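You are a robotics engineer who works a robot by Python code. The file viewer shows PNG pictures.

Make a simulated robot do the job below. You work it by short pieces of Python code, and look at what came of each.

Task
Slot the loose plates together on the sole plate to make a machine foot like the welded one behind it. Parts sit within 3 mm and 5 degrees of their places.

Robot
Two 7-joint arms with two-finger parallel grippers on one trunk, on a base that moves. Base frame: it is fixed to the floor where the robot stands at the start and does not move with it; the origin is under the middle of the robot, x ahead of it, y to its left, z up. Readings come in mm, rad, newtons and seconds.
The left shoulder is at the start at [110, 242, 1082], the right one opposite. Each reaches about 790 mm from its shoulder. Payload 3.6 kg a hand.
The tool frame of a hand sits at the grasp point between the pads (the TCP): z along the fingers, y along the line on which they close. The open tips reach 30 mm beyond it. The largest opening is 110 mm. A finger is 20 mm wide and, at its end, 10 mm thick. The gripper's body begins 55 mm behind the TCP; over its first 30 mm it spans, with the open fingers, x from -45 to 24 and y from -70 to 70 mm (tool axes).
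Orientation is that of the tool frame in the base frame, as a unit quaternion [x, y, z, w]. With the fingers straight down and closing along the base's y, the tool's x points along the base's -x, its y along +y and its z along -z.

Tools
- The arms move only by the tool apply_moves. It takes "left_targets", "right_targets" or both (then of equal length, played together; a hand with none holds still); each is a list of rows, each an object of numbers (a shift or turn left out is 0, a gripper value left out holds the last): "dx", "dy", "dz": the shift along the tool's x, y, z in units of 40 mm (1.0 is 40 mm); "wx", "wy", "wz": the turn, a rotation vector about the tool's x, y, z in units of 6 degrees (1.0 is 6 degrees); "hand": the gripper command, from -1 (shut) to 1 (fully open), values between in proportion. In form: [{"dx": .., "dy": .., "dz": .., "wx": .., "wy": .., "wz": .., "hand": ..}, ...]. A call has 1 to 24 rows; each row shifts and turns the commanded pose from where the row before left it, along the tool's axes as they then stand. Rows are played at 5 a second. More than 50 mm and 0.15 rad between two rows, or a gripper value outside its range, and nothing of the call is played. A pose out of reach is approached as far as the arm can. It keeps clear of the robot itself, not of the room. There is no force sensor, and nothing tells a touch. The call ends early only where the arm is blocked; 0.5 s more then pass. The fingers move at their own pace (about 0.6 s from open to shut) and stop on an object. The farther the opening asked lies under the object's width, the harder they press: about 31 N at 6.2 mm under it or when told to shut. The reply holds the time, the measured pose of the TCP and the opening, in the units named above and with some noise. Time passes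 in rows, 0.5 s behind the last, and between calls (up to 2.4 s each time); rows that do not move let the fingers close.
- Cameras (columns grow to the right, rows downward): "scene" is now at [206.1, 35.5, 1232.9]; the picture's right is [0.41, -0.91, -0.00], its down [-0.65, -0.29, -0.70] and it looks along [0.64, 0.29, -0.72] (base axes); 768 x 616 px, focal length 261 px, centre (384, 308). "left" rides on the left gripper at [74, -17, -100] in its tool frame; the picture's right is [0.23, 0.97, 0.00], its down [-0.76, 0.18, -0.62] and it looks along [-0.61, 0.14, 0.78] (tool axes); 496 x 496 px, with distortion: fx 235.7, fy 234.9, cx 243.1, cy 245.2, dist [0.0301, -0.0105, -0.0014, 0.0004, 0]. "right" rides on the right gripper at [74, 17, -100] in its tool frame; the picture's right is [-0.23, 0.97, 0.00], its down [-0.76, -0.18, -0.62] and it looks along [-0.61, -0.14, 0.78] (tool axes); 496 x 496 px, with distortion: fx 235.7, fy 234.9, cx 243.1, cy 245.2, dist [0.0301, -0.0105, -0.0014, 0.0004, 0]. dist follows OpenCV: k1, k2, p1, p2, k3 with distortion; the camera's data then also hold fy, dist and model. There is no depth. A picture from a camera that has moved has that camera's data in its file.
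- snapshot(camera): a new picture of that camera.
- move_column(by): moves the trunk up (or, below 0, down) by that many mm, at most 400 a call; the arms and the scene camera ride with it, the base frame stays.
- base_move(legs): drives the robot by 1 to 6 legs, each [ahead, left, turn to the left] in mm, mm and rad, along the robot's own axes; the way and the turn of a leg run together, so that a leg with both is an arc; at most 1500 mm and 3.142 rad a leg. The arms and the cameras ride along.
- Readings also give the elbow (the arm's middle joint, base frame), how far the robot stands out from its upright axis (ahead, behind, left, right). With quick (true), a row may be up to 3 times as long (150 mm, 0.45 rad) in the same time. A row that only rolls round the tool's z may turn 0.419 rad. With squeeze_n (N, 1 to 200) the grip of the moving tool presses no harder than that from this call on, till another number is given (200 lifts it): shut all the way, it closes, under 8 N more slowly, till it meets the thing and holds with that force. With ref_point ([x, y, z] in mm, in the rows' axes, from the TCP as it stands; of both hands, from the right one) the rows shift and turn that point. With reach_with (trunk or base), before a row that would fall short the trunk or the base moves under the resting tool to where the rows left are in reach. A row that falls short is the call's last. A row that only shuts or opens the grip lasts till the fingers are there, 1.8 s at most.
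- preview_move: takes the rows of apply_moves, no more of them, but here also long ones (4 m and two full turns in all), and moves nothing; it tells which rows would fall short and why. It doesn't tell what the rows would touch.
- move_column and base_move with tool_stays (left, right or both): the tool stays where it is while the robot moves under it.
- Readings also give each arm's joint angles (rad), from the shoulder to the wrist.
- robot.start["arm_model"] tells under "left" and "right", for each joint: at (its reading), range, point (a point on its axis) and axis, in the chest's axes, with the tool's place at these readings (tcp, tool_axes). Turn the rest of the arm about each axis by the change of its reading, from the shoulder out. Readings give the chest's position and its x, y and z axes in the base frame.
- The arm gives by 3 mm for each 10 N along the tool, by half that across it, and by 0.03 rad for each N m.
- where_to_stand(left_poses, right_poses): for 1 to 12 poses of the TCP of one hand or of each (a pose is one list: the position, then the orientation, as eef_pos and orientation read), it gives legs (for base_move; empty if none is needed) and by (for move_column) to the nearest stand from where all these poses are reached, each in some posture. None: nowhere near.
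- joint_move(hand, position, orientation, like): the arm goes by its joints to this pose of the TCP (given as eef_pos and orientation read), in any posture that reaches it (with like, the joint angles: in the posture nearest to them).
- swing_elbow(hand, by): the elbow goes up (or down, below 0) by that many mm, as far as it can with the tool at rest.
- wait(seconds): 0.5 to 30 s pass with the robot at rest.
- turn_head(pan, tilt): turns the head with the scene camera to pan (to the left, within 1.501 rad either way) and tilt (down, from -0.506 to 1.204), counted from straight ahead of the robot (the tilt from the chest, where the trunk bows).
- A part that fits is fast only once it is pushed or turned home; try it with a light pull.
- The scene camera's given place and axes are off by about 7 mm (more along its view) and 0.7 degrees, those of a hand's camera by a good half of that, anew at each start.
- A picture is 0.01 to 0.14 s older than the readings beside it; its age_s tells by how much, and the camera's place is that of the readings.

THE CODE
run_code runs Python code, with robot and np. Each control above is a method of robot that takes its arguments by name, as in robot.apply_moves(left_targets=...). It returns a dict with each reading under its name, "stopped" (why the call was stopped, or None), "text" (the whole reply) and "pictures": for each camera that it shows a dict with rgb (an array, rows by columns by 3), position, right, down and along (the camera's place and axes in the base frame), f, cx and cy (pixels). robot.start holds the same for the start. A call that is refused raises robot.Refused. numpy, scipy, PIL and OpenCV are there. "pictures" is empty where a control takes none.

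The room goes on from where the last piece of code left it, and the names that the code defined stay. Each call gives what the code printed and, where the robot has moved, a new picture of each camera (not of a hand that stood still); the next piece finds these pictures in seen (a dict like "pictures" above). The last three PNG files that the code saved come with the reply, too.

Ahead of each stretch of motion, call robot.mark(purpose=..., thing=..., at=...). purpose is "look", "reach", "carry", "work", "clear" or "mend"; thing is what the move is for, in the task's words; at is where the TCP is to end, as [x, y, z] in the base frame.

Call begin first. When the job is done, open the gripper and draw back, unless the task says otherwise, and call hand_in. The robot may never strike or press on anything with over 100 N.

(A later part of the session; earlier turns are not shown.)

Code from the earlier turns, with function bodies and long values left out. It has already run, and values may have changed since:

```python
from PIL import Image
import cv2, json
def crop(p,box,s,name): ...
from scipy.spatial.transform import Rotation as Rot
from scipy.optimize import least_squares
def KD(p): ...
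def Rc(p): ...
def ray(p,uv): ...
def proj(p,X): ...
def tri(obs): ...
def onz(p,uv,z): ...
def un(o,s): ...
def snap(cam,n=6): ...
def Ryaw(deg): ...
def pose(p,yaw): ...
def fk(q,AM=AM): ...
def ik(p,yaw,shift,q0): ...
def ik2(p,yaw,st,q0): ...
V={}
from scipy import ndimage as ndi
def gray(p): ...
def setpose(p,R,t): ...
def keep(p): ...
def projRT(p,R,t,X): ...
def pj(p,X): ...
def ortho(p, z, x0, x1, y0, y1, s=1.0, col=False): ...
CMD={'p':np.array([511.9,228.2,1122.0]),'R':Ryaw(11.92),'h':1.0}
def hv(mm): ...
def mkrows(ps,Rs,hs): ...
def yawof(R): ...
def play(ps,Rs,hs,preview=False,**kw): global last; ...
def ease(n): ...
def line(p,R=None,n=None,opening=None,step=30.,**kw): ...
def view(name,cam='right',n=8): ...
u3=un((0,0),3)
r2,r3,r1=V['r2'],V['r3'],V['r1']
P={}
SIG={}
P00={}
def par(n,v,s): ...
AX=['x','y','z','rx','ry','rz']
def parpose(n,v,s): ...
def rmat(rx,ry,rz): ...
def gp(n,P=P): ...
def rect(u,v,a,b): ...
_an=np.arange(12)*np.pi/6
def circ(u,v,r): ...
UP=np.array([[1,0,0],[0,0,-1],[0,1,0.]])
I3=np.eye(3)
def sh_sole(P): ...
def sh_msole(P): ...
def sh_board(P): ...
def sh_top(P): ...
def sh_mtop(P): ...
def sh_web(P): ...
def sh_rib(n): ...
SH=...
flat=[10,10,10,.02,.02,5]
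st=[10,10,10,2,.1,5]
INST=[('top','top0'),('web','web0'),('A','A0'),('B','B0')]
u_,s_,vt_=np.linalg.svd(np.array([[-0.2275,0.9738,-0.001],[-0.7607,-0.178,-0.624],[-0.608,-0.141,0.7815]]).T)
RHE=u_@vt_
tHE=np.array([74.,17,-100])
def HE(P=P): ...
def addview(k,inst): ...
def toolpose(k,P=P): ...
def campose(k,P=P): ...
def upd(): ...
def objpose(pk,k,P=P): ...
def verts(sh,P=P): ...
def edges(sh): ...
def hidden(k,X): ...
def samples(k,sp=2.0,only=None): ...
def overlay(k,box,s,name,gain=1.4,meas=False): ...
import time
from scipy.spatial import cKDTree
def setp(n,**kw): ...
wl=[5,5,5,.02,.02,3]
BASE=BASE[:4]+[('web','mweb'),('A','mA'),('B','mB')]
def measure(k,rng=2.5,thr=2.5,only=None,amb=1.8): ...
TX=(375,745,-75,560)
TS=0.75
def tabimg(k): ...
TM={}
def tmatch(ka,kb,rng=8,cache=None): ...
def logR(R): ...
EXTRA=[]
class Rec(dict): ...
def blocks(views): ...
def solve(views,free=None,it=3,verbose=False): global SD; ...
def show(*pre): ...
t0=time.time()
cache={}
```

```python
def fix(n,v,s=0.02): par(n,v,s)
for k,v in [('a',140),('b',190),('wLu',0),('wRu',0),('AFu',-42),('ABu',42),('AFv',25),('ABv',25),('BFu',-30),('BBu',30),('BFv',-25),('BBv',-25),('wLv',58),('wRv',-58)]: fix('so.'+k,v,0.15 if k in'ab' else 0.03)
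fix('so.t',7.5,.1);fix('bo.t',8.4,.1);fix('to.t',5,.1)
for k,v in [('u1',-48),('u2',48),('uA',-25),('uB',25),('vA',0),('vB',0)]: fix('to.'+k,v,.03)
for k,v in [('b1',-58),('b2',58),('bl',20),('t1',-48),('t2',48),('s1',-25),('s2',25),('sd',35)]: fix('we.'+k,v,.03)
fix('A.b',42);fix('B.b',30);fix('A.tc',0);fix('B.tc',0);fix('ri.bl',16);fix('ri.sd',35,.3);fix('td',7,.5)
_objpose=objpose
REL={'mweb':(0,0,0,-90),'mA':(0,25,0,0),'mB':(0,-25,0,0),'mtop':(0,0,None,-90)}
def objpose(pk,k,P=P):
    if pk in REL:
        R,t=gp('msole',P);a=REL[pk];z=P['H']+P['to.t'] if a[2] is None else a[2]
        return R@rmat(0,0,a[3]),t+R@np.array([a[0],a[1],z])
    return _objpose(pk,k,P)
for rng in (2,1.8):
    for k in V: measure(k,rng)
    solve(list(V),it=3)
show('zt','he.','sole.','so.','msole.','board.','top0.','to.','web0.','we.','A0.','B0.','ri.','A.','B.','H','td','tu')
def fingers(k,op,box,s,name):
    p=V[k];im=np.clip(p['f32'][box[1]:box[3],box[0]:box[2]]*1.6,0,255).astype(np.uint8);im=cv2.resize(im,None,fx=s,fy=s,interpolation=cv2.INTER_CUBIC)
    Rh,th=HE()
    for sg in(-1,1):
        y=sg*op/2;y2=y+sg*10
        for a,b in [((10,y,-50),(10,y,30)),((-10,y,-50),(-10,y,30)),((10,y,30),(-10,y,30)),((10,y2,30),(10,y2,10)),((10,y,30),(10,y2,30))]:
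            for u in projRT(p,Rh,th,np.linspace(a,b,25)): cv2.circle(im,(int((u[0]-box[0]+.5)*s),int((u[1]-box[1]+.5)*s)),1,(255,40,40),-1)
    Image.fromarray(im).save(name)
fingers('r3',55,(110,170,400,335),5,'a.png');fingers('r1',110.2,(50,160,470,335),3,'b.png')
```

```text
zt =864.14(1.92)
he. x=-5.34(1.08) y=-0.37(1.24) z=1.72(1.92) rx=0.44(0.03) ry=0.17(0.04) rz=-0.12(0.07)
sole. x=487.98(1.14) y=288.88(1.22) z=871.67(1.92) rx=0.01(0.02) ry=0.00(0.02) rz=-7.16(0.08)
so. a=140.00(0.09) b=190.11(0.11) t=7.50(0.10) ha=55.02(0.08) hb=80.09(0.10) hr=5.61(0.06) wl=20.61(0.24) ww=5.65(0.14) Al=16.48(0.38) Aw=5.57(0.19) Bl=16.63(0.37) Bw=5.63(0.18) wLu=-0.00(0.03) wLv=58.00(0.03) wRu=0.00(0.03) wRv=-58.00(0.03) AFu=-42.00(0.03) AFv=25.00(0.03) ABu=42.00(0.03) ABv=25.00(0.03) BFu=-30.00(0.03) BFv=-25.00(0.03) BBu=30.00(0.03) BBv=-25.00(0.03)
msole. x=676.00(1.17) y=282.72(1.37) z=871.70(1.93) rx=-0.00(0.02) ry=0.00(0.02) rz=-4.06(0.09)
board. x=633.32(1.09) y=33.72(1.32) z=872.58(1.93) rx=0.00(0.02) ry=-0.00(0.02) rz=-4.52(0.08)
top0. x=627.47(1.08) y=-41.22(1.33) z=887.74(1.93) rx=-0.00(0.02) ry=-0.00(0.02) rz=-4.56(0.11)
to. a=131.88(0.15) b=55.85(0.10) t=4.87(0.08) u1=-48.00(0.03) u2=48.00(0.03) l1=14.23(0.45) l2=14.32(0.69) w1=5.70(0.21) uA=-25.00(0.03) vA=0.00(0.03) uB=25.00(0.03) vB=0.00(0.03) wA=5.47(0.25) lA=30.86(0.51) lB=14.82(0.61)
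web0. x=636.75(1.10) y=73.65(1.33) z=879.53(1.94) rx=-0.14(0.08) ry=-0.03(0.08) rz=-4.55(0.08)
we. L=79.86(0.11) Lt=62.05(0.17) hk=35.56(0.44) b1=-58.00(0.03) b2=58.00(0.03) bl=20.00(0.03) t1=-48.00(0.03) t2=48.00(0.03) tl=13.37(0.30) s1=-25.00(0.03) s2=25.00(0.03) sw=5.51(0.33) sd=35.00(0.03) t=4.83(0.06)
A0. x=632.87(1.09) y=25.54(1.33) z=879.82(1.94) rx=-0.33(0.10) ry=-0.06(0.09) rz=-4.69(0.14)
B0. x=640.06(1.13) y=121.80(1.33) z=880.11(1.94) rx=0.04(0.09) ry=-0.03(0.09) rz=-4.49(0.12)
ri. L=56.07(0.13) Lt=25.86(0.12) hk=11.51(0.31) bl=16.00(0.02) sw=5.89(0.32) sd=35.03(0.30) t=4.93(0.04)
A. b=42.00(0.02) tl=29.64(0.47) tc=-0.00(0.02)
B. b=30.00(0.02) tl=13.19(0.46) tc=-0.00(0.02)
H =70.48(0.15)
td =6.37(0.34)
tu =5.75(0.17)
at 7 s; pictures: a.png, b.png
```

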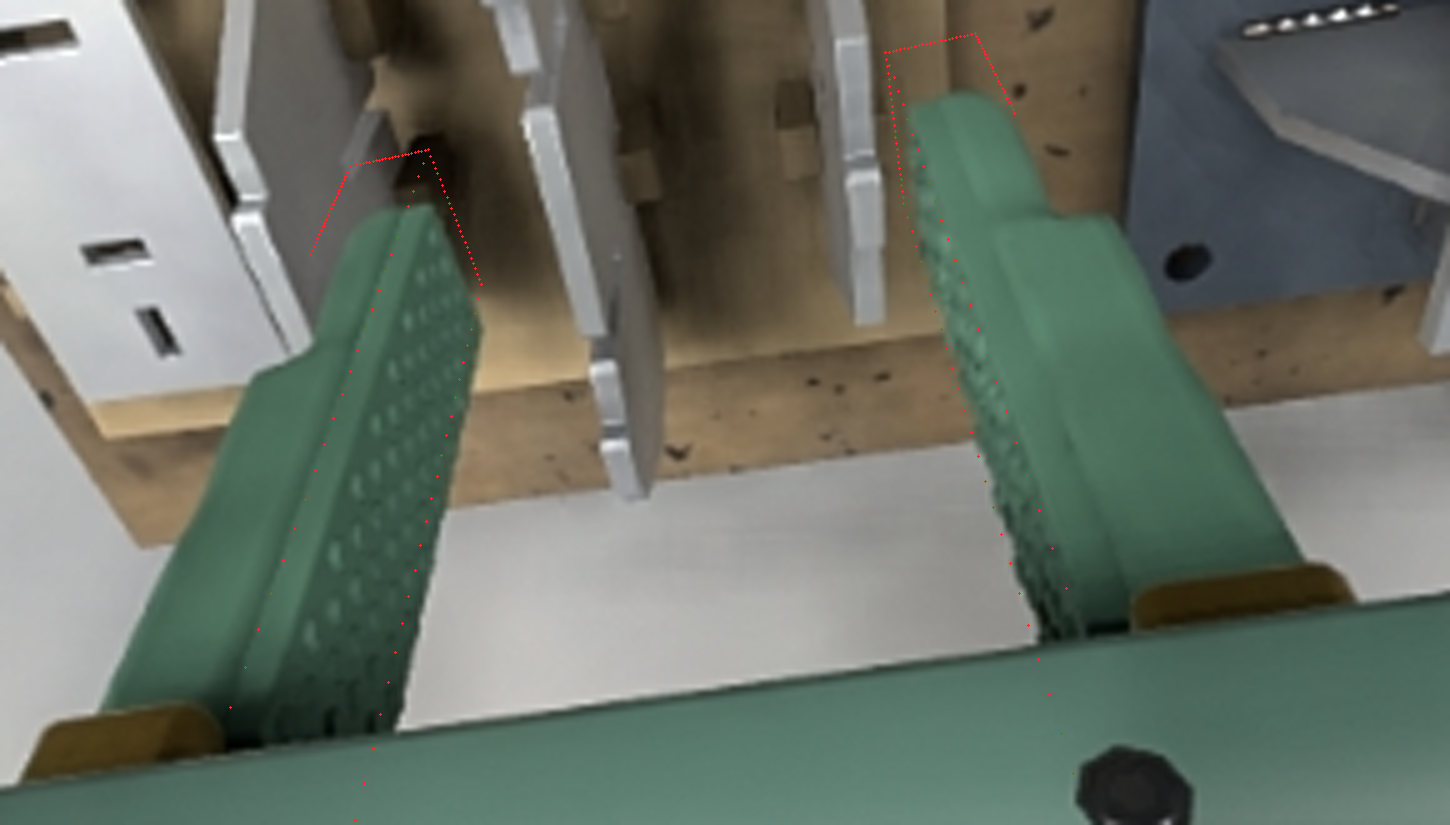

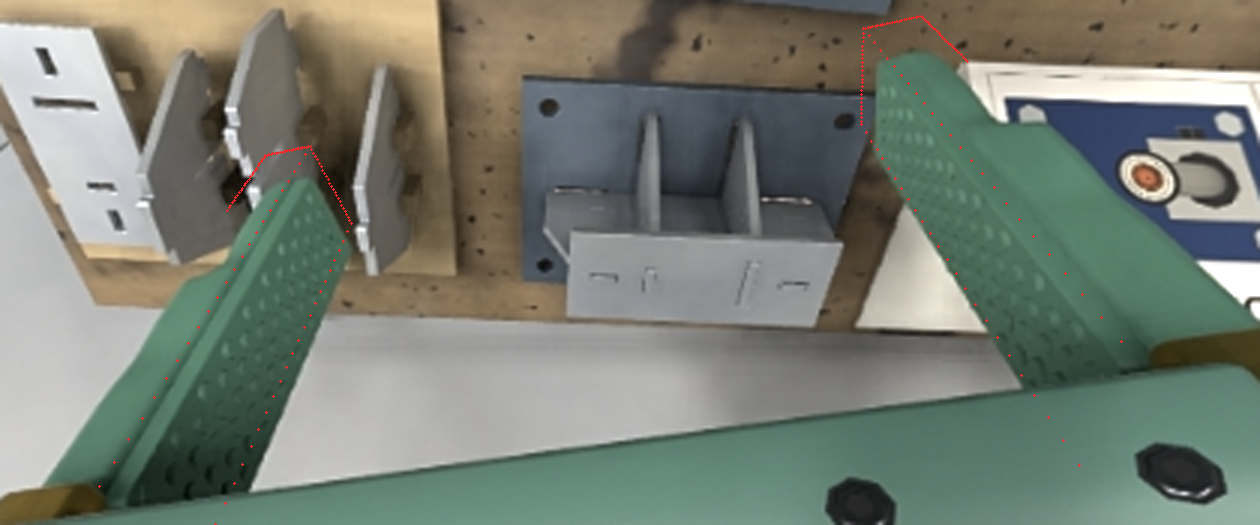

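```python
f3=un((110,170),5);f1=un((50,160),3)
FO=[(55,-1,1,f3(433,207)),(55,-1,-1,f3(482,325)),(55,1,1,f3(908,104)),
(110.1,-1,1,f1(311,181)),(110.1,-1,-1,f1(350,248)),(110.1,1,1,f1(877,66)),(110.1,1,-1,f1(877,152)),
(75.1,-1,1,u3(543,646)),(75.1,-1,-1,u3(577,712)),(75.1,1,1,u3(930,566)),(75.1,1,-1,u3(932,655))]
Rh,th=HE()
def f(x):
    return np.concatenate([projRT(r3,Rh,tHE+x[:3],np.array([b*x[3],a*(op/2+x[4]),30.]))-uv for op,a,b,uv in FO])
s=least_squares(f,[0,0,0,9,0]);print(s.x,s.fun)
print(np.sqrt(np.diag(np.linalg.inv(s.jac.T@s.jac)))*.5)
im=[cv2.resize(np.clip(V[k]['f32'][y:y+60,x:x+60]*1.8,0,255).astype(np.uint8),None,fx=8,fy=8,interpolation=cv2.INTER_CUBIC) for k,x,y in [('r1',120,205),('r2',145,200),('r3',160,195),('r1',325,165),('r2',295,170),('r3',280,175)]]
Image.fromarray(np.vstack([np.hstack(im[:3]),np.hstack(im[3:])])).save('a.png')
```

```text
[-1.48 -0.85  7.54  9.2   0.53] [ 0.12  0.12  0.26  0.82 -0.27  1.4   0.31 -0.26  0.14  0.52  0.39 -0.5  -0.65 -0.16 -0.11 -0.63 -0.43  1.22 -0.36 -0.27  0.61 -2.08]
[0.59 0.15 0.99 0.13 0.35]
at 7 s; pictures: a.png
```

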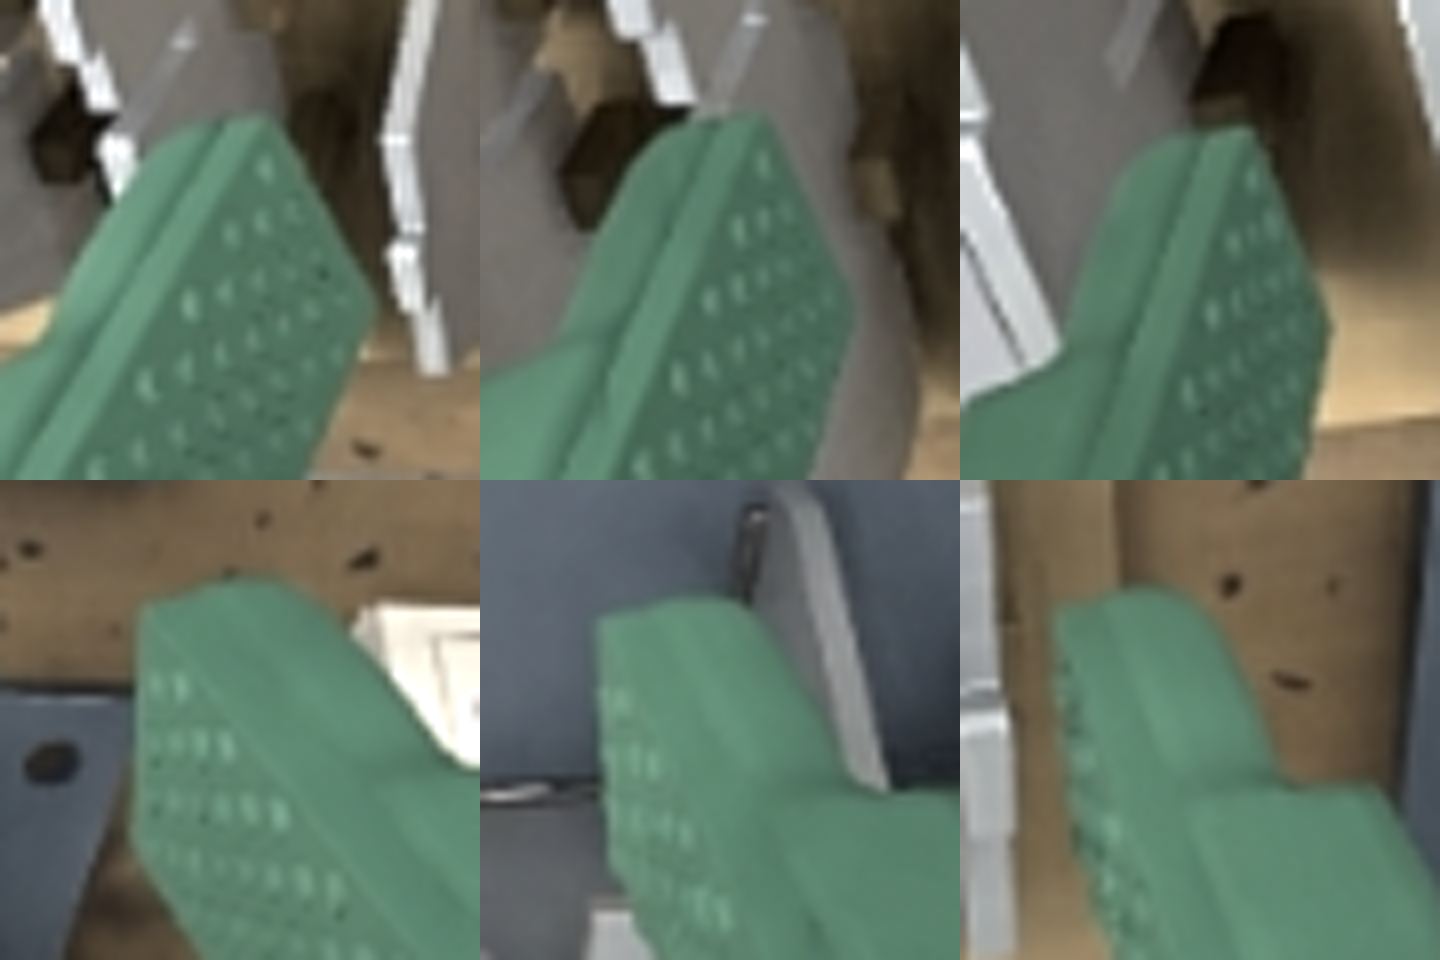

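```python
par('fi.w',9.2,1);par('fi.o',0.3,.5);par('fi.z',30,.7)
def ffing(P):
    Rh,th=HE(P)
    return np.concatenate([projRT(r3,Rh,th,np.array([b*P['fi.w'],a*(op/2+P['fi.o']),P['fi.z']]))-uv for op,a,b,uv in FO])/0.5
EXTRA[:]=[ffing]
SIG['he.z']=5;SIG['he.x']=4
for n in P:
    if n=='zt' or (n.split('.')[0] in ['sole','msole','board','top0','web0','A0','B0'] and n.split('.')[1] in 'xyz'): SIG[n]=100
solve(list(V),it=4);show('zt','he.','fi.','sole.','web0.')
Rw,tw=gp('web0');G=tw+[0,0,62];print(G)
robot.mark(purpose="reach",thing="web plate (long loose plate)",at=G.tolist())
line(G+[0,0,47],Ryaw(P['web0.rz']),opening=30,n=3);view('r4');addview('r4',INST);upd()
def track(k,refs,free=None,only=None,rngs=(3,2,1.6),tr=6):
    cache={}
    own=lambda n:n.startswith('c'+k+'.')
    for j in refs: tmatch(j,k,tr,cache)
    V[k]['ms']=[]
    solve([k]+list(refs),free=own,it=3)
    for rng in rngs:
        measure(k,rng,only=only);solve([k]+list(refs),free=lambda n:own(n) or (free is not None and any(n.startswith(q) for q in free)),it=3)
    R,t=toolpose(k);c=V[k].get('cmd')
    print(k,'tool',t,'-cmd',t-c[0],'rot-cmd',logR(R@c[1].as_matrix().T),'matches',[len(TM[(j,k)][0]) if (j,k) in TM else 0 for j in refs])
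track('r4',['r2','r3'])
solve(list(V),it=2);show('he.','web0.');print(toolpose('r4')[1])
overlay('r4',(0,0,496,330),3,'a.png')
```

```text
zt =858.19(1.00)
he. x=-1.92(0.45) y=-1.03(0.15) z=7.87(0.97) rx=0.43(0.03) ry=0.17(0.04) rz=-0.18(0.05)
fi. w=9.14(0.12) o=0.28(0.26) z=29.63(0.68)
sole. x=484.44(0.50) y=287.96(0.19) z=865.72(1.01) rx=0.01(0.02) ry=0.00(0.02) rz=-7.10(0.06)
web0. x=633.32(0.48) y=73.03(0.20) z=873.62(1.03) rx=-0.14(0.08) ry=-0.03(0.08) rz=-4.49(0.07)
[633.32  73.03 935.62]
t 8.2 stopped None | cmd [633.32  73.03 982.62] meas-cmd [-1.02  0.47  0.58] rot err(deg) [ 0.23 -0.01  0.13] open 29.9 q [2.265, 0.906, -1.831, 1.92, -1.897, 1.902, -2.491] chest [189.1, 230.4, 1086.6]
r4 tool [632.15  73.14 983.37] -cmd [-1.17  0.11  0.75] rot-cmd [0.09 0.11 0.01] matches [9, 7]
he. x=-2.00(0.43) y=-1.03(0.14) z=7.94(0.95) rx=0.44(0.03) ry=0.19(0.04) rz=-0.19(0.05)
web0. x=633.49(0.45) y=73.02(0.17) z=873.25(1.00) rx=-0.11(0.05) ry=-0.08(0.08) rz=-4.43(0.06)
[632.26  73.06 983.17]
at 8 s; pictures: scene, right, a.png
```

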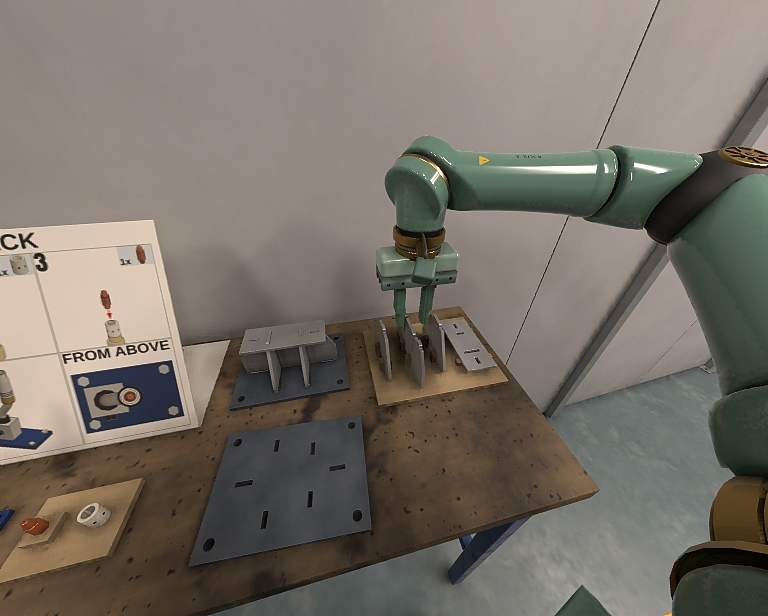

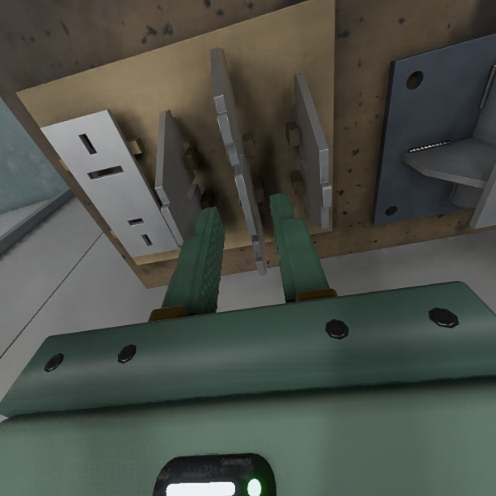

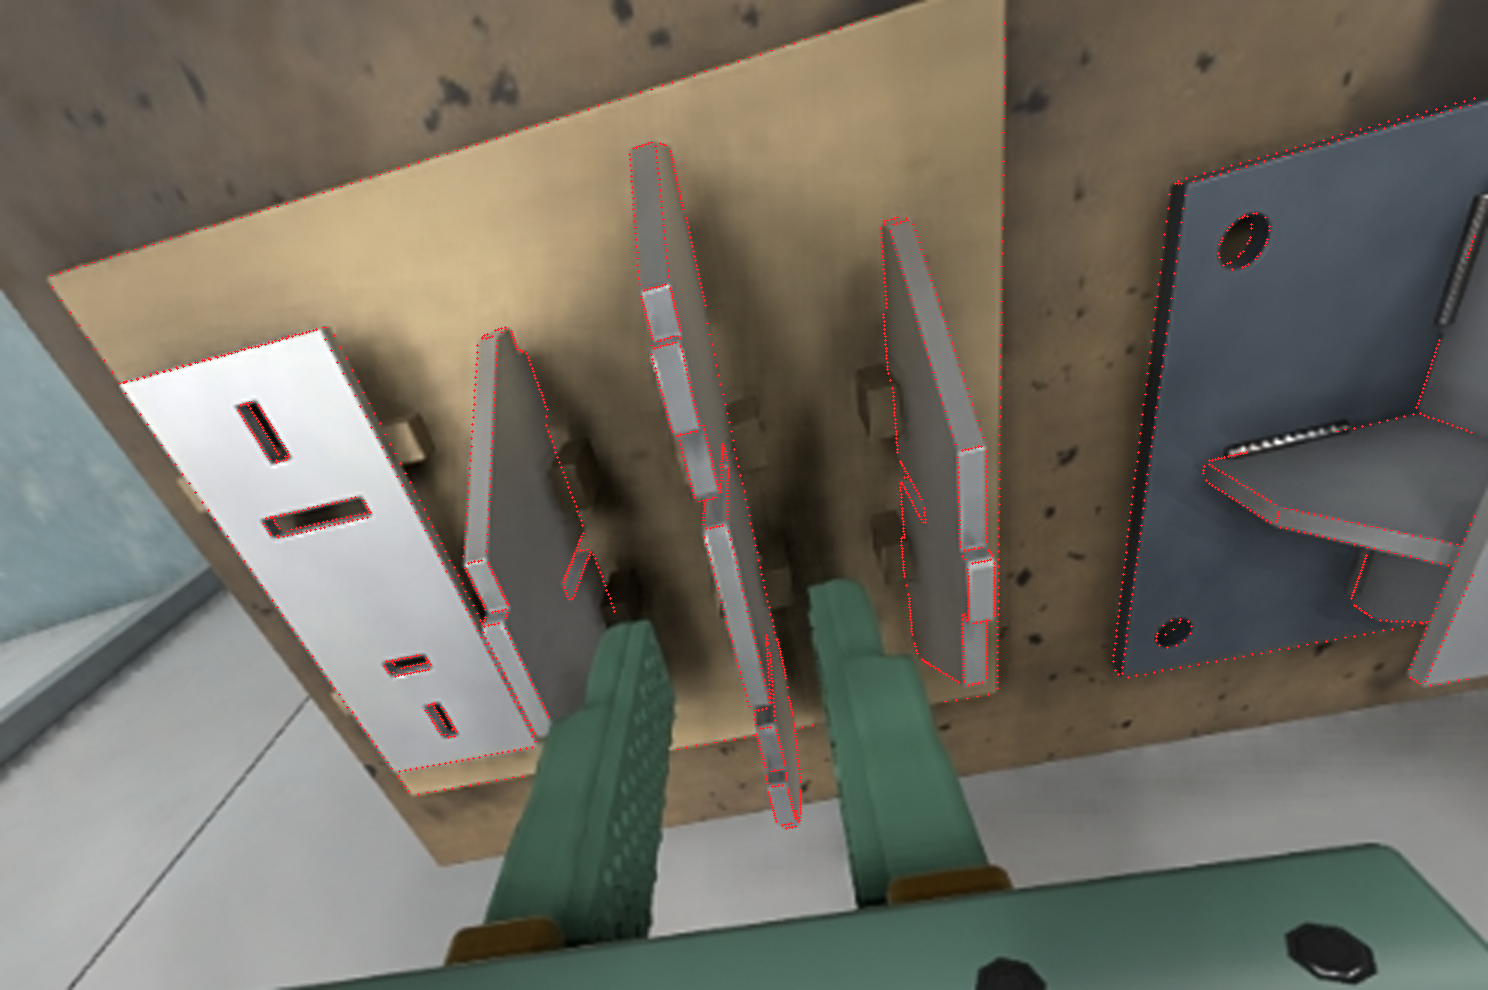

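```python
Rw,tw=gp('web0');G=tw+[0.8,0,62-.4]
line(G,Ryaw(P['web0.rz']),opening=18,n=3);view('r5');addview('r5',INST);upd()
track('r5',['r3','r4'])
R,t=toolpose('r5');print('web in tool',(gp('web0')[1]-t)@R)
overlay('r5',(0,0,496,330),3,'a.png')
```

```text
t 9.2 stopped None | cmd [634.29  73.02 934.85] meas-cmd [-1.09  0.18 -0.35] rot err(deg) [ 0.12  0.22 -0.04] open 18.1 q [2.159, 0.916, -1.848, 1.948, -1.946, 1.796, -2.421] chest [189.2, 230.3, 1086.6]
r5 tool [633.82  73.09 934.34] -cmd [-0.46  0.06 -0.51] rot-cmd [ 0.04  0.2  -0.08] matches [3, 3]
web in tool [ 0.11 -0.11 61.09]
at 9 s; pictures: scene, right, a.png
```

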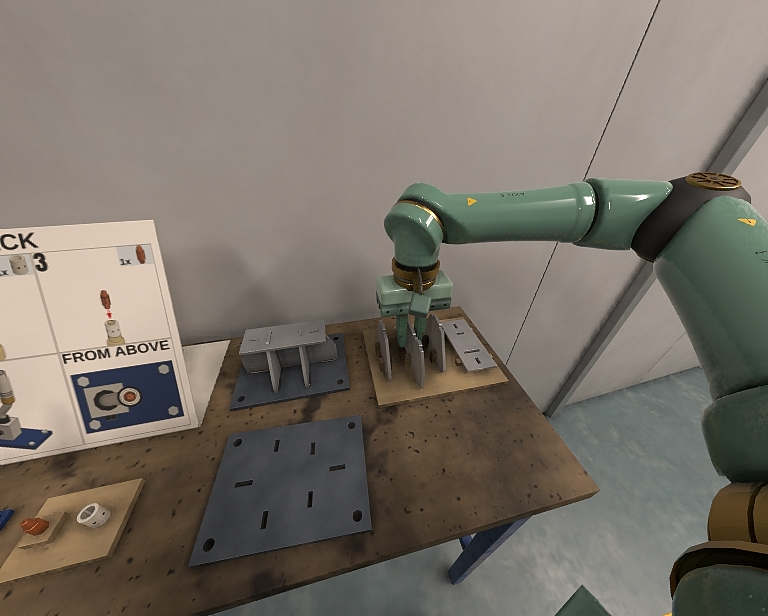

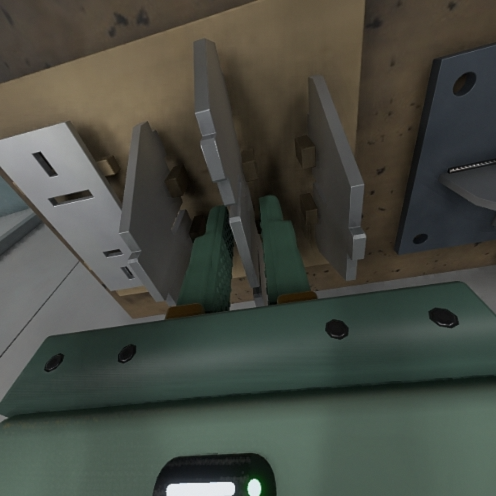

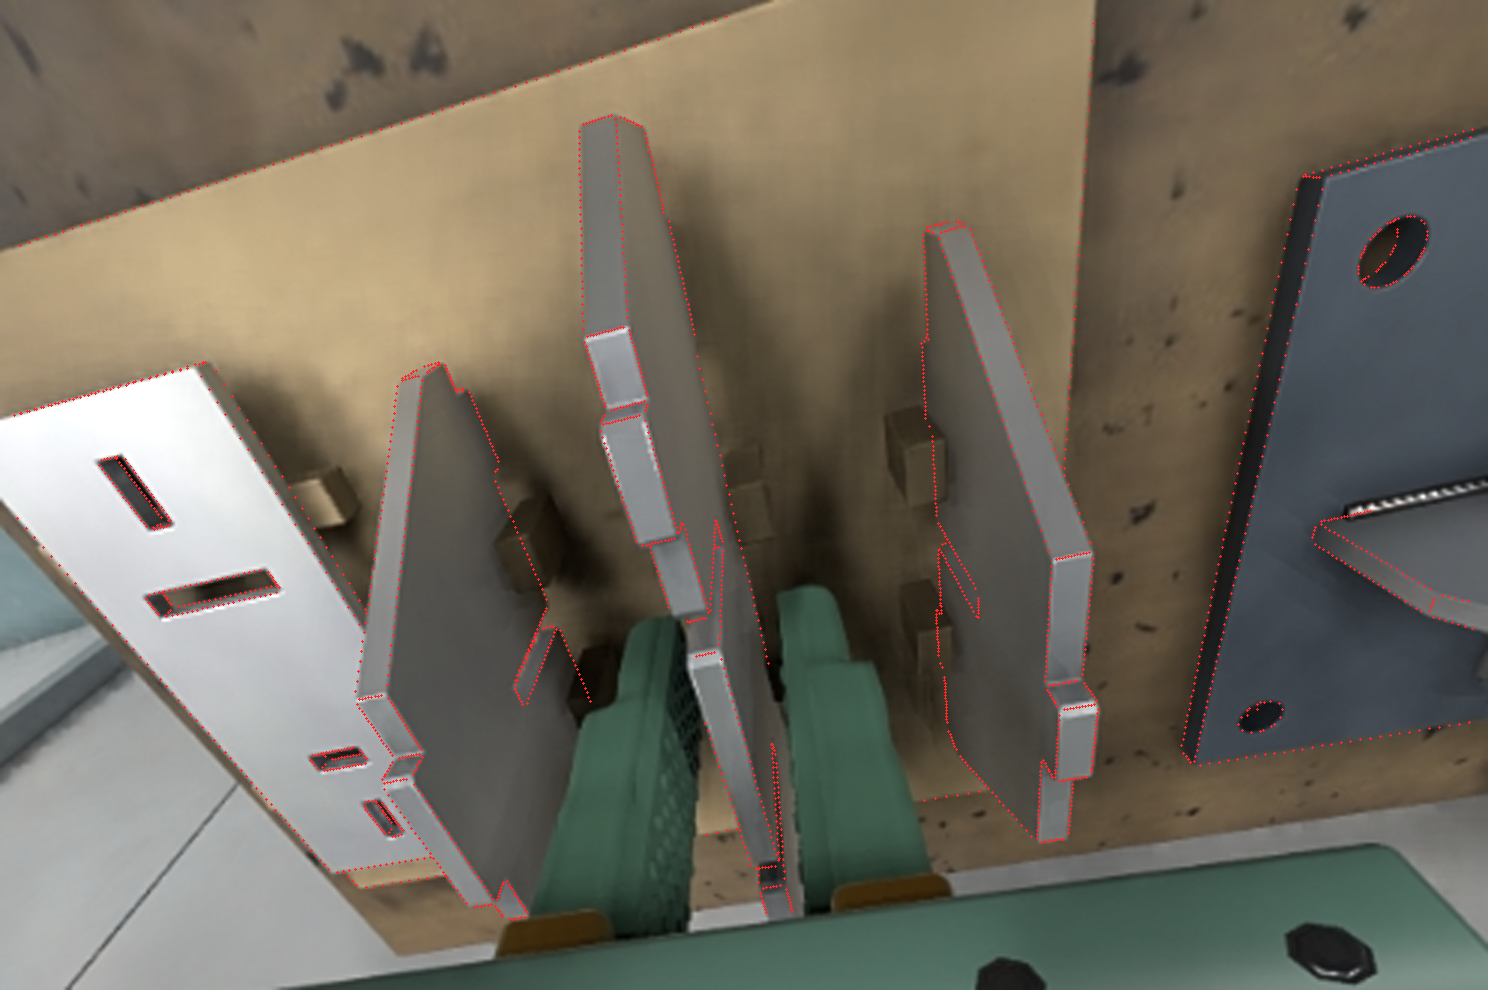

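```python
def big(k,box,s,name=None,gain=1.6):
    im=cv2.resize(np.clip(V[k]['f32'][box[1]:box[3],box[0]:box[2]]*gain,0,255).astype(np.uint8),None,fx=s,fy=s,interpolation=cv2.INTER_CUBIC)
    if name: Image.fromarray(im).save(name)
    return im
Image.fromarray(np.hstack([big('r5',(335,205,380,285),11),big('r5',(190,120,245,200),11),big('r5',(135,110,180,190),11)])).save('a.png')
def grip(h=-1.,**kw): return play([CMD['p']],[CMD['R']],[h],**kw)
grip(-1)
def sethold(name,src,k,sig=[1,.3,1,.3,.5,.3]):
    R,t=gp(src);Rt,tt=toolpose(k);Rt=Rt@np.diag([-1.,1,-1])
    e=Rot.from_matrix(Rt.T@R).as_euler('xyz',degrees=True);parpose(name,list((t-tt)@Rt)+list(e),sig)
sethold('h_web','web0','r5');show('h_web.')
robot.mark(purpose="carry",thing="web plate (long loose plate)",at=[484,288,927])
line(CMD['p']+[0,0,45],n=3)
INST=[('top','top0'),('web','h_web'),('A','A0'),('B','B0')]
view('r6');addview('r6',INST);upd()
track('r6',['r3','r4'],free=['h_web.']);show('h_web.')
overlay('r6',(0,0,496,330),3,'b.png')
```

```text
t 9.8 stopped None | cmd [634.29  73.02 934.85] meas-cmd [-1.59  0.38  0.05] rot err(deg) [ 0.12  0.22 -0.04] open 4.8 q [2.159, 0.916, -1.848, 1.95, -1.944, 1.796, -2.419] chest [189.2, 230.3, 1086.6]
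h_web. x=-0.11(0.00) y=-0.11(0.00) z=-61.09(0.00) rx=-0.13(0.00) ry=-0.28(0.00) rz=0.08(0.00)
t 10.8 stopped None | cmd [634.29  73.02 979.85] meas-cmd [-0.09  0.38  0.25] rot err(deg) [0.12 0.22 0.07] open 4.7 q [2.255, 0.904, -1.827, 1.915, -1.902, 1.901, -2.491] chest [189.2, 230.4, 1086.6]
r6 tool [633.43  73.1  980.06] -cmd [-0.86  0.08  0.21] rot-cmd [ 0.07  0.27 -0.05] matches [5, 9]
h_web. x=0.31(0.10) y=-0.17(0.09) z=-62.76(0.25) rx=0.17(0.04) ry=-0.13(0.10) rz=0.08(0.07)
at 11 s; pictures: scene, right, a.png, b.png
```

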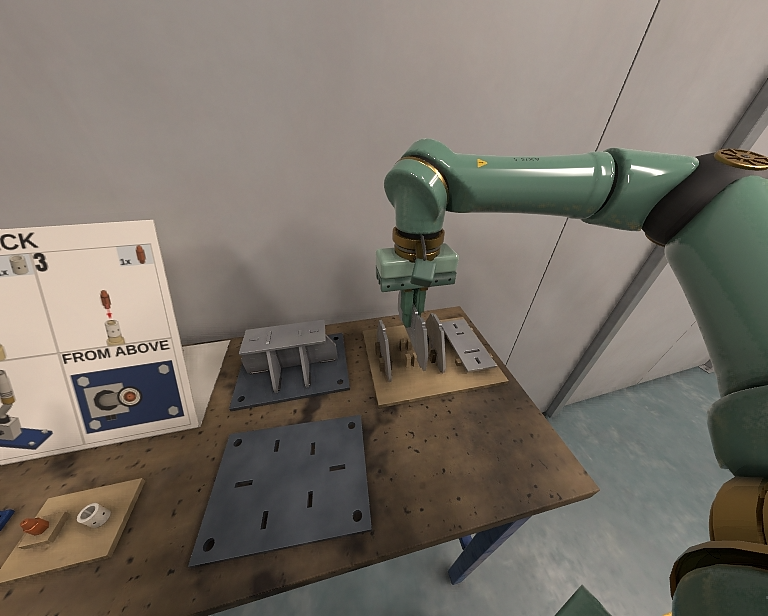

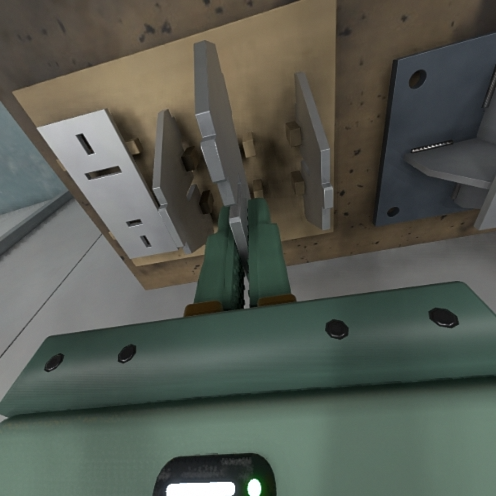

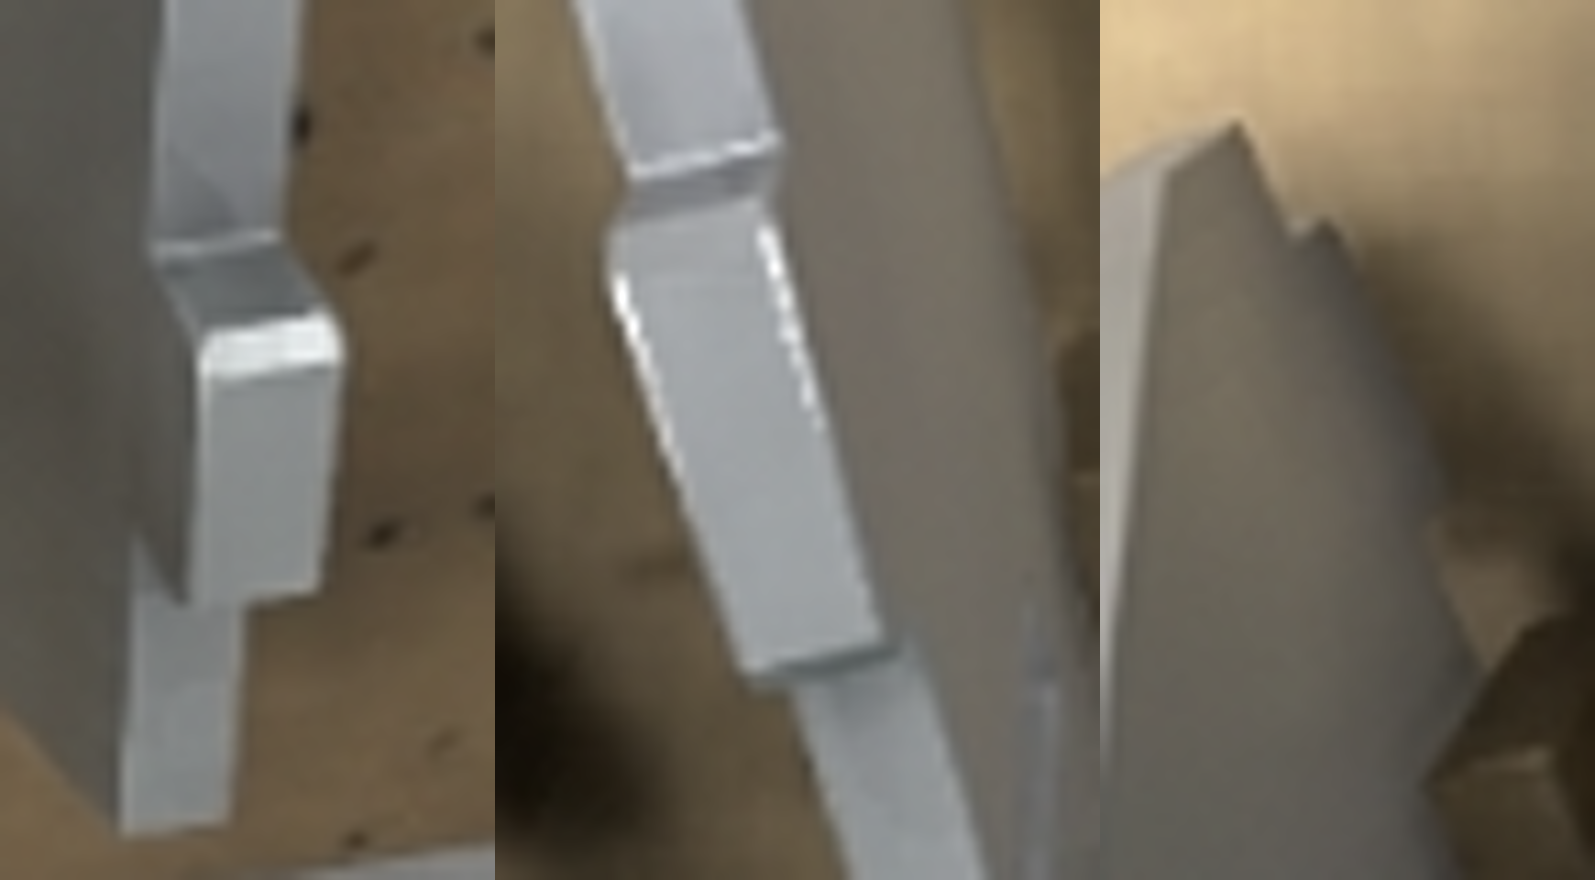

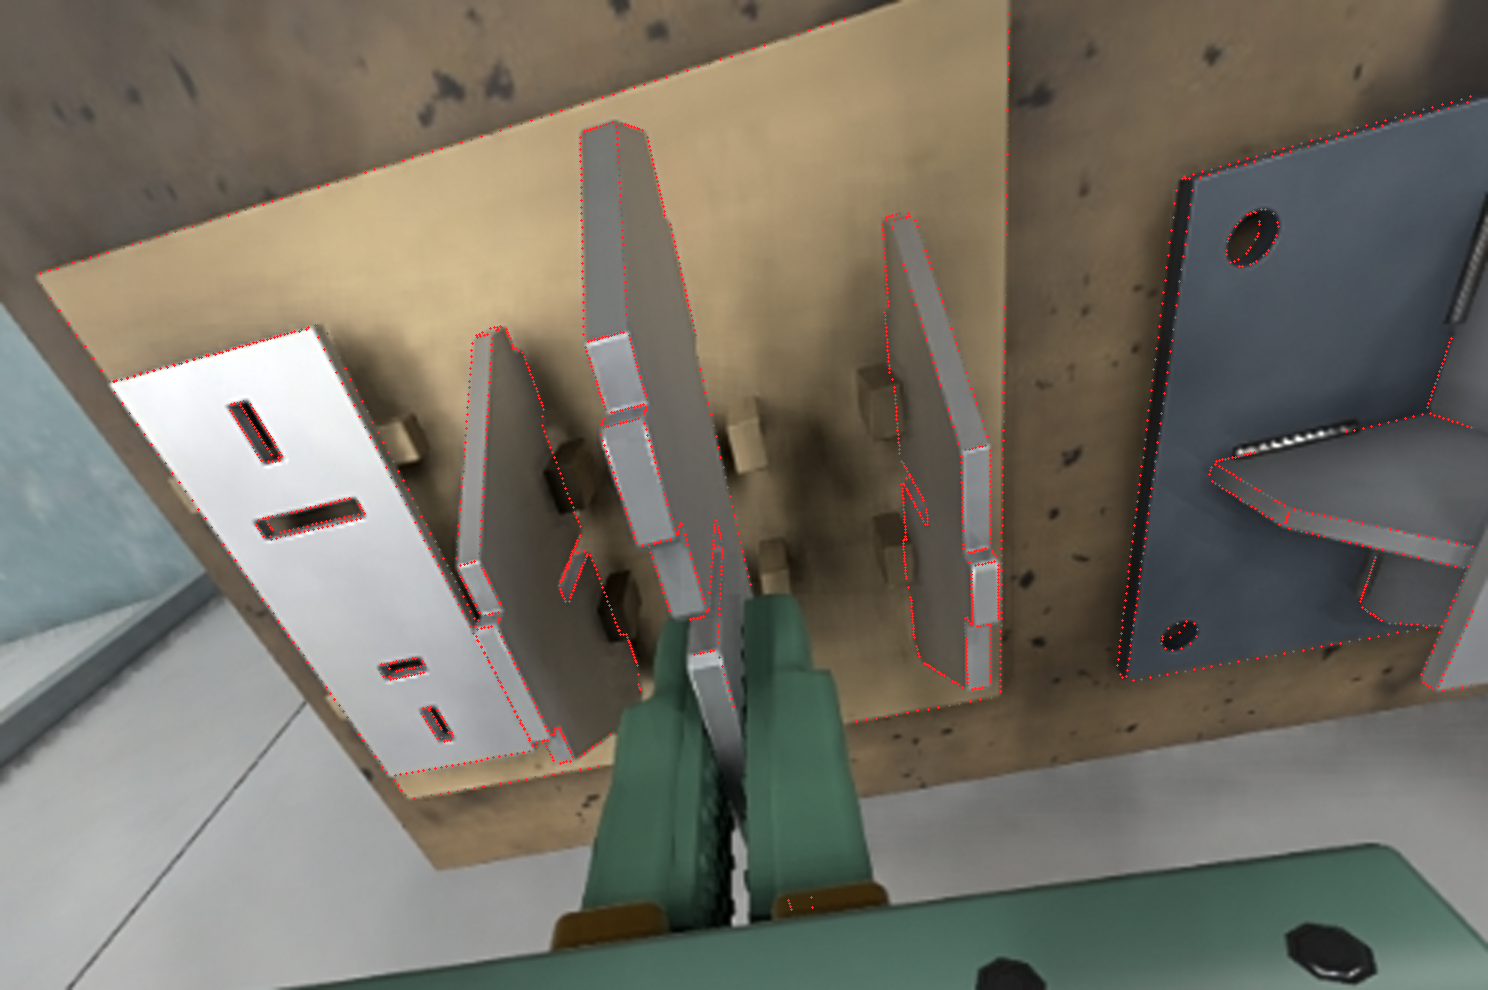

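```python
par('ch',1.5,.4)
def tab(c,l,v0,v1):
    # from c-l to c+l, out to v1 with chamfered ends
    return lambda ch:[(c-l,v0),(c-l,v1-np.sign(v1-v0)*ch),(c-l+np.sign(l)*ch,v1),(c+l-np.sign(l)*ch,v1),(c+l,v1-np.sign(v1-v0)*ch),(c+l,v0)]
def sh_web(P):
    g=lambda k:P['we.'+k];H=P['H'];d=P['td'];e=P['tu'];ch=P['ch']
    L_,Lt,hk=g('L'),g('Lt'),g('hk');b1,b2,bl=g('b1'),g('b2'),g('bl')/2;t1,t2,tl=g('t1'),g('t2'),g('tl')/2;s1,s2,sw,sd=g('s1'),g('s2'),g('sw')/2,g('sd');c2=P['ch2']
    def slot(s): return [(s+sw+c2,H),(s+sw,H-c2),(s+sw,sd),(s-sw,sd),(s-sw,H-c2),(s-sw-c2,H)]
    pts=[(-L_,0)]+tab(b1,bl,0,-d)(ch)+tab(b2,bl,0,-d)(ch)+[(L_,0),(L_,hk),(Lt,H)]+tab(t2,-tl,H,H+e)(ch)+slot(s2)+slot(s1)+tab(t1,-tl,H,H+e)(ch)+[(-Lt,H),(-L_,hk)]
    return [np.array(pts,float)],-g('t')/2,g('t')/2,UP
def sh_rib(n):
    def f(P):
        g=lambda k:P[n+'.'+k] if n+'.'+k in P else P['ri.'+k];H=P['H'];d=P['td'];e=P['tu'];ch=P['ch'];c2=P['ch2']
        L_,Lt,hk,b,bl,tl,sw,sd,tc=g('L'),g('Lt'),g('hk'),g('b'),g('bl')/2,g('tl')/2,g('sw')/2,g('sd'),g('tc')
        pts=[(-L_,0)]+tab(-b,bl,0,-d)(ch)+[(-sw-c2,0),(-sw,c2),(-sw,sd),(sw,sd),(sw,c2),(sw+c2,0)]+tab(b,bl,0,-d)(ch)+[(L_,0),(L_,hk),(Lt,H)]+tab(tc,-tl,H,H+e)(ch)+[(-Lt,H),(-L_,hk)]
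        return [np.array(pts,float)],-g('t')/2,g('t')/2,UP
    return f
par('ch2',1.0,.5)
SH.update(web=sh_web,A=sh_rib('A'),B=sh_rib('B'))
fix('we.tl',14,.2);fix('B.tl',14,.2);fix('A.tl',30,.2);fix('we.sw',5.6,.1);fix('ri.sw',5.6,.1)
t0=time.time()
ALL=list(V)
for k in ALL: measure(k,1.6)
solve(ALL,it=3);print(time.time()-t0)
show('zt','he.','sole.','web0.','h_web.','we.','ri.','H','td','tu','ch')
def surf(sh,sp=6):
    v=verts(sh);E=edges(sh);return np.vstack([np.linspace(v[a],v[b],max(2,int(np.linalg.norm(v[a]-v[b])/sp)+1)) for a,b in E])
def boxpts(lo,hi,n=5): return np.stack(np.meshgrid(*[np.linspace(a,b,n) for a,b in zip(lo,hi)]),-1).reshape(-1,3)
def clearance(ps,Rs,held,op,inst):
    pts={'hand':np.vstack([boxpts((-10,op/2,-55),(10,op/2+10,30)),boxpts((-10,-op/2-10,-55),(10,-op/2,30)),boxpts((-12,op/2,-55),(12,op/2+17,8)),boxpts((-12,-op/2-17,-55),(12,-op/2,8)),boxpts((-45,-75,-85),(24,75,-55)),boxpts((50,-10,-140),(105,45,-85))])}
    if held:
        R,t=gp(held[1]);pts['part']=(surf(held[0])@R.T+t)@np.diag([-1.,1,-1])
    out=[];pp=[CMD['p']]+list(ps);RR=[CMD['R']]+list(Rs)
    for i in range(len(ps)):
        best={}
        for a in(.25,.5,.75,1):
            p=pp[i]*(1-a)+pp[i+1]*a;Rr=RR[i]*Rot.from_rotvec((RR[i].inv()*RR[i+1]).as_rotvec()*a)
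            for nm,X in pts.items():
                W=Rr.apply(X)+p
                for sh,pk in inst:
                    if pk.startswith('h_'): continue
                    R,t=objpose(pk,None);v=verts(sh);Q=(W-t)@R;d=np.linalg.norm(np.maximum(0,np.maximum(v.min(0)-Q,Q-v.max(0))),axis=1).min()
                    if nm not in best or d<best[nm][0]: best[nm]=(round(float(d),1),pk)
        out.append(best)
    return out
def bez(C,n,y1,ya=0.,yb=1.):
    C=np.array([CMD['p']]+list(C),float);m=len(C)-1
    from math import comb
    u=np.linspace(0,1,400);Bz=sum(comb(m,i)*(u**i*(1-u)**(m-i))[:,None]*C[i] for i in range(m+1))
    L_=np.r_[0,np.cumsum(np.linalg.norm(np.diff(Bz,axis=0),axis=1))];s=ease(n)
    ps=[np.array([np.interp(k*L_[-1],L_,Bz[:,j]) for j in range(3)]) for k in s]
    R1=Ryaw(y1) if np.isscalar(y1) else y1
    rv=(CMD['R'].inv()*R1).as_rotvec();tt=np.clip((np.arange(1,n+1)/n-ya)/(yb-ya),0,1);tt=0.7*tt+0.3*(3*tt**2-2*tt**3)
    return ps,[CMD['R']*Rot.from_rotvec(rv*k) for k in tt]
def target(hk,Rg,tg):
    Rh,th=gp(hk);Rt=Rg@Rh.T;return tg-Rt@th,Rot.from_matrix(Rt@np.diag([-1.,1,-1]))
def goal(name,dz=0):
    R,t=gp('sole');a={'web':(0,0,0,-90),'A':(0,25,0,0),'B':(0,-25,0,0),'top':(0,0,P['H']+P['to.t'],-90)}[name]
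    return R@rmat(0,0,a[3]),t+R@np.array([a[0],a[1],a[2]+dz])
pt,Rt=target('h_web',*goal('web',35));print(pt,yawof(Rt))
ps,Rs=bez([(615,74,1050),(470,130,1060),pt+[0,-15,50],pt],17,Rt,0.2,1)
for p,R,c_ in zip(ps,Rs,clearance(ps,Rs,('web','h_web'),5,BASE+INST)): print(p,round(yawof(R),1),c_)
print(play(ps,Rs,[None]*len(ps),preview=True))
overlay('r6',(170,30,270,240),6,'a.png')
```

```text
9.50170087814331
zt =858.26(0.71)
he. x=-1.78(0.35) y=-0.97(0.12) z=7.53(0.69) rx=0.47(0.03) ry=0.16(0.03) rz=-0.20(0.05)
sole. x=484.40(0.41) y=287.88(0.17) z=865.84(0.71) rx=0.01(0.02) ry=0.00(0.02) rz=-7.06(0.05)
web0. x=633.57(0.35) y=73.01(0.14) z=873.80(0.70) rx=-0.11(0.04) ry=-0.09(0.06) rz=-4.39(0.05)
h_web. x=0.25(0.37) y=-0.06(0.13) z=-61.58(0.70) rx=0.07(0.05) ry=-0.25(0.13) rz=0.14(0.08)
we. L=79.92(0.07) Lt=61.82(0.06) hk=35.19(0.23) b1=-58.00(0.03) b2=58.00(0.03) bl=20.00(0.03) t1=-48.02(0.03) t2=48.00(0.03) tl=13.59(0.08) s1=-24.99(0.03) s2=25.00(0.03) sw=5.63(0.08) sd=35.00(0.03) t=4.77(0.02)
ri. L=55.99(0.09) Lt=26.05(0.06) hk=11.78(0.21) bl=16.00(0.02) sw=5.67(0.08) sd=35.18(0.27) t=4.83(0.02)
H =70.47(0.10)
td =6.57(0.26)
tu =6.10(0.05)
ch =1.28(0.05) 2=1.43(0.09)
[484.53 287.83 962.42] -97.19827290052537
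[630.18  73.69 990.28] -4.4 {'hand': (33.1, 'B0'), 'part': (42.9, 'B0')}
[ 622.3    76.03 1001.88] -4.4 {'hand': (34.8, 'B0'), 'part': (41.1, 'B0')}
[ 610.57   80.78 1012.96] -4.4 {'hand': (38.7, 'B0'), 'part': (37.2, 'B0')}
[ 595.86   88.32 1022.35] -7.5 {'hand': (43.3, 'B0'), 'part': (31.8, 'B0')}
[ 579.31   98.76 1029.5 ] -13.1 {'hand': (47.3, 'B0'), 'part': (27.9, 'B0')}
[ 562.11  112.03 1034.17] -19.5 {'hand': (51.2, 'B0'), 'part': (26.4, 'B0')}
[ 545.28  127.9  1036.29] -26.4 {'hand': (55.3, 'B0'), 'part': (22.8, 'B0')}
[ 529.74  145.96 1035.92] -33.8 {'hand': (62.4, 'B0'), 'part': (19.0, 'B0')}
[ 516.19  165.61 1033.2 ] -41.4 {'hand': (73.3, 'B0'), 'part': (17.7, 'B0')}
[ 505.07  186.13 1028.37] -49.2 {'hand': (86.4, 'B0'), 'part': (22.4, 'B0')}
[ 496.56  206.69 1021.71] -57.1 {'hand': (100.7, 'B0'), 'part': (30.6, 'B0')}
[ 490.58  226.5  1013.56] -64.8 {'hand': (115.1, 'B0'), 'part': (46.9, 'B0')}
[ 486.85  244.76 1004.24] -72.3 {'hand': (108.4, 'sole'), 'part': (65.7, 'B0')}
[484.94 260.74 994.06] -79.4 {'hand': (98.2, 'sole'), 'part': (60.0, 'sole')}
[484.33 273.7  983.34] -86.0 {'hand': (87.5, 'sole'), 'part': (49.3, 'sole')}
[484.39 282.92 972.5 ] -92.0 {'hand': (76.6, 'sole'), 'part': (38.5, 'sole')}
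[484.53 287.83 962.42] -97.2 {'hand': (66.5, 'sole'), 'part': (28.4, 'sole')}
every row is in reach
at 11 s; pictures: scene, a.png
```

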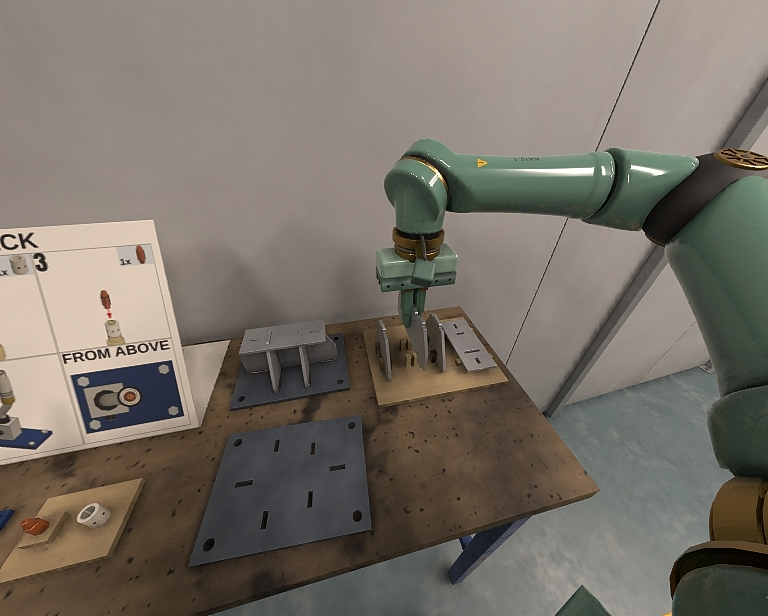

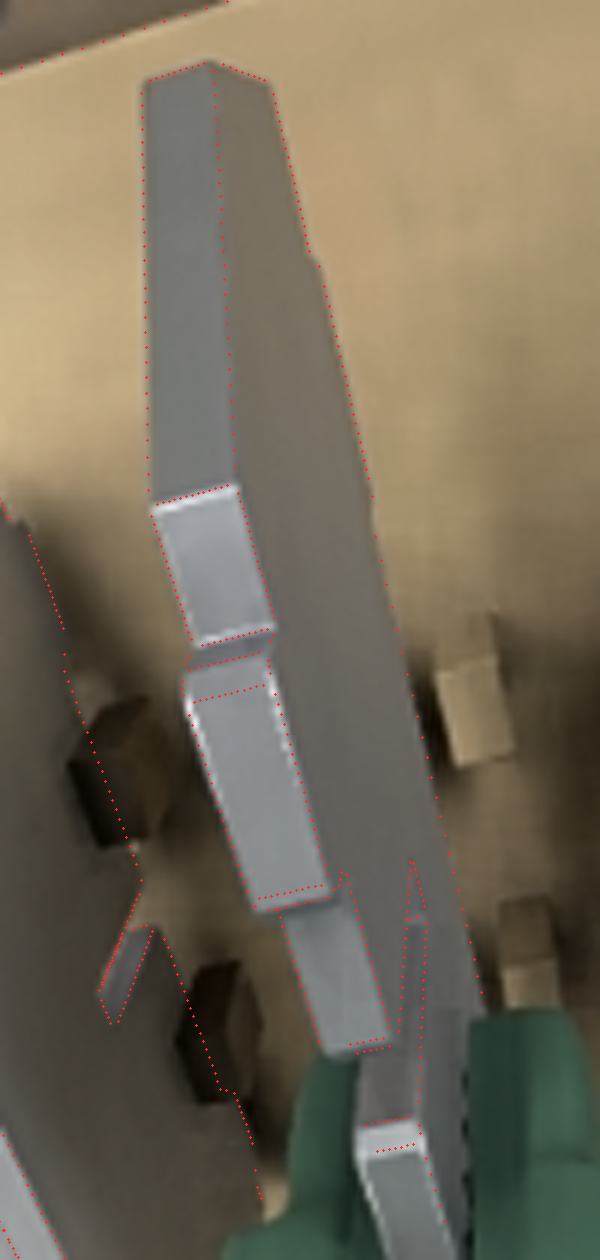

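```python
ps,Rs=bez([(615,74,1060),(450,110,1070),pt+[0,-15,50],pt],17,Rt,0.2,1)
print(min(c_['part'][0] for c_ in clearance(ps,Rs,('web','h_web'),5,BASE+INST)))
robot.mark(purpose="carry",thing="web plate (long loose plate)",at=(pt-[0,0,35]).tolist())
play(ps,Rs,[None]*len(ps))
view('r7');addview('r7',INST);upd()
track('r7',['r1','r2','r0'],tr=10)
def rel(hk,name,k,pts):
    R,t=objpose(hk,k);Rg,tg=goal(name)
    e=logR(Rg.T@R);print(k,'part-goal in the goal axes: origin',(t-tg)@Rg,'rot',e,'|',' '.join(str((R@np.array(q,float)+t-tg)@Rg-q) for q in pts))
WP=[(-58,0,-7),(58,0,-7)]
rel('h_web','web','r7',WP)
overlay('r7',(0,0,496,330),3,'a.png')
```

```text
28.3
t 14.7 stopped None | cmd [484.53 287.83 962.42] meas-cmd [0.07 1.17 1.08] rot err(deg) [-0.17  0.2  -0.1 ] open 4.7 q [2.056, 0.26, -1.553, 1.995, -1.93, 1.874, -0.098] chest [189.2, 230.5, 1086.5]
r7 tool [484.73 289.19 962.75] -cmd [0.2  1.35 0.33] rot-cmd [-0.08  0.15 -0.19] matches [13, 12, 8]
r7 part-goal in the goal axes: origin [-1.26 -0.12 35.33] rot [-0.14 -0.1  -0.19] | [-1.25  0.06 35.23] [-1.25 -0.33 35.43]
at 15 s; pictures: scene, right, a.png
```

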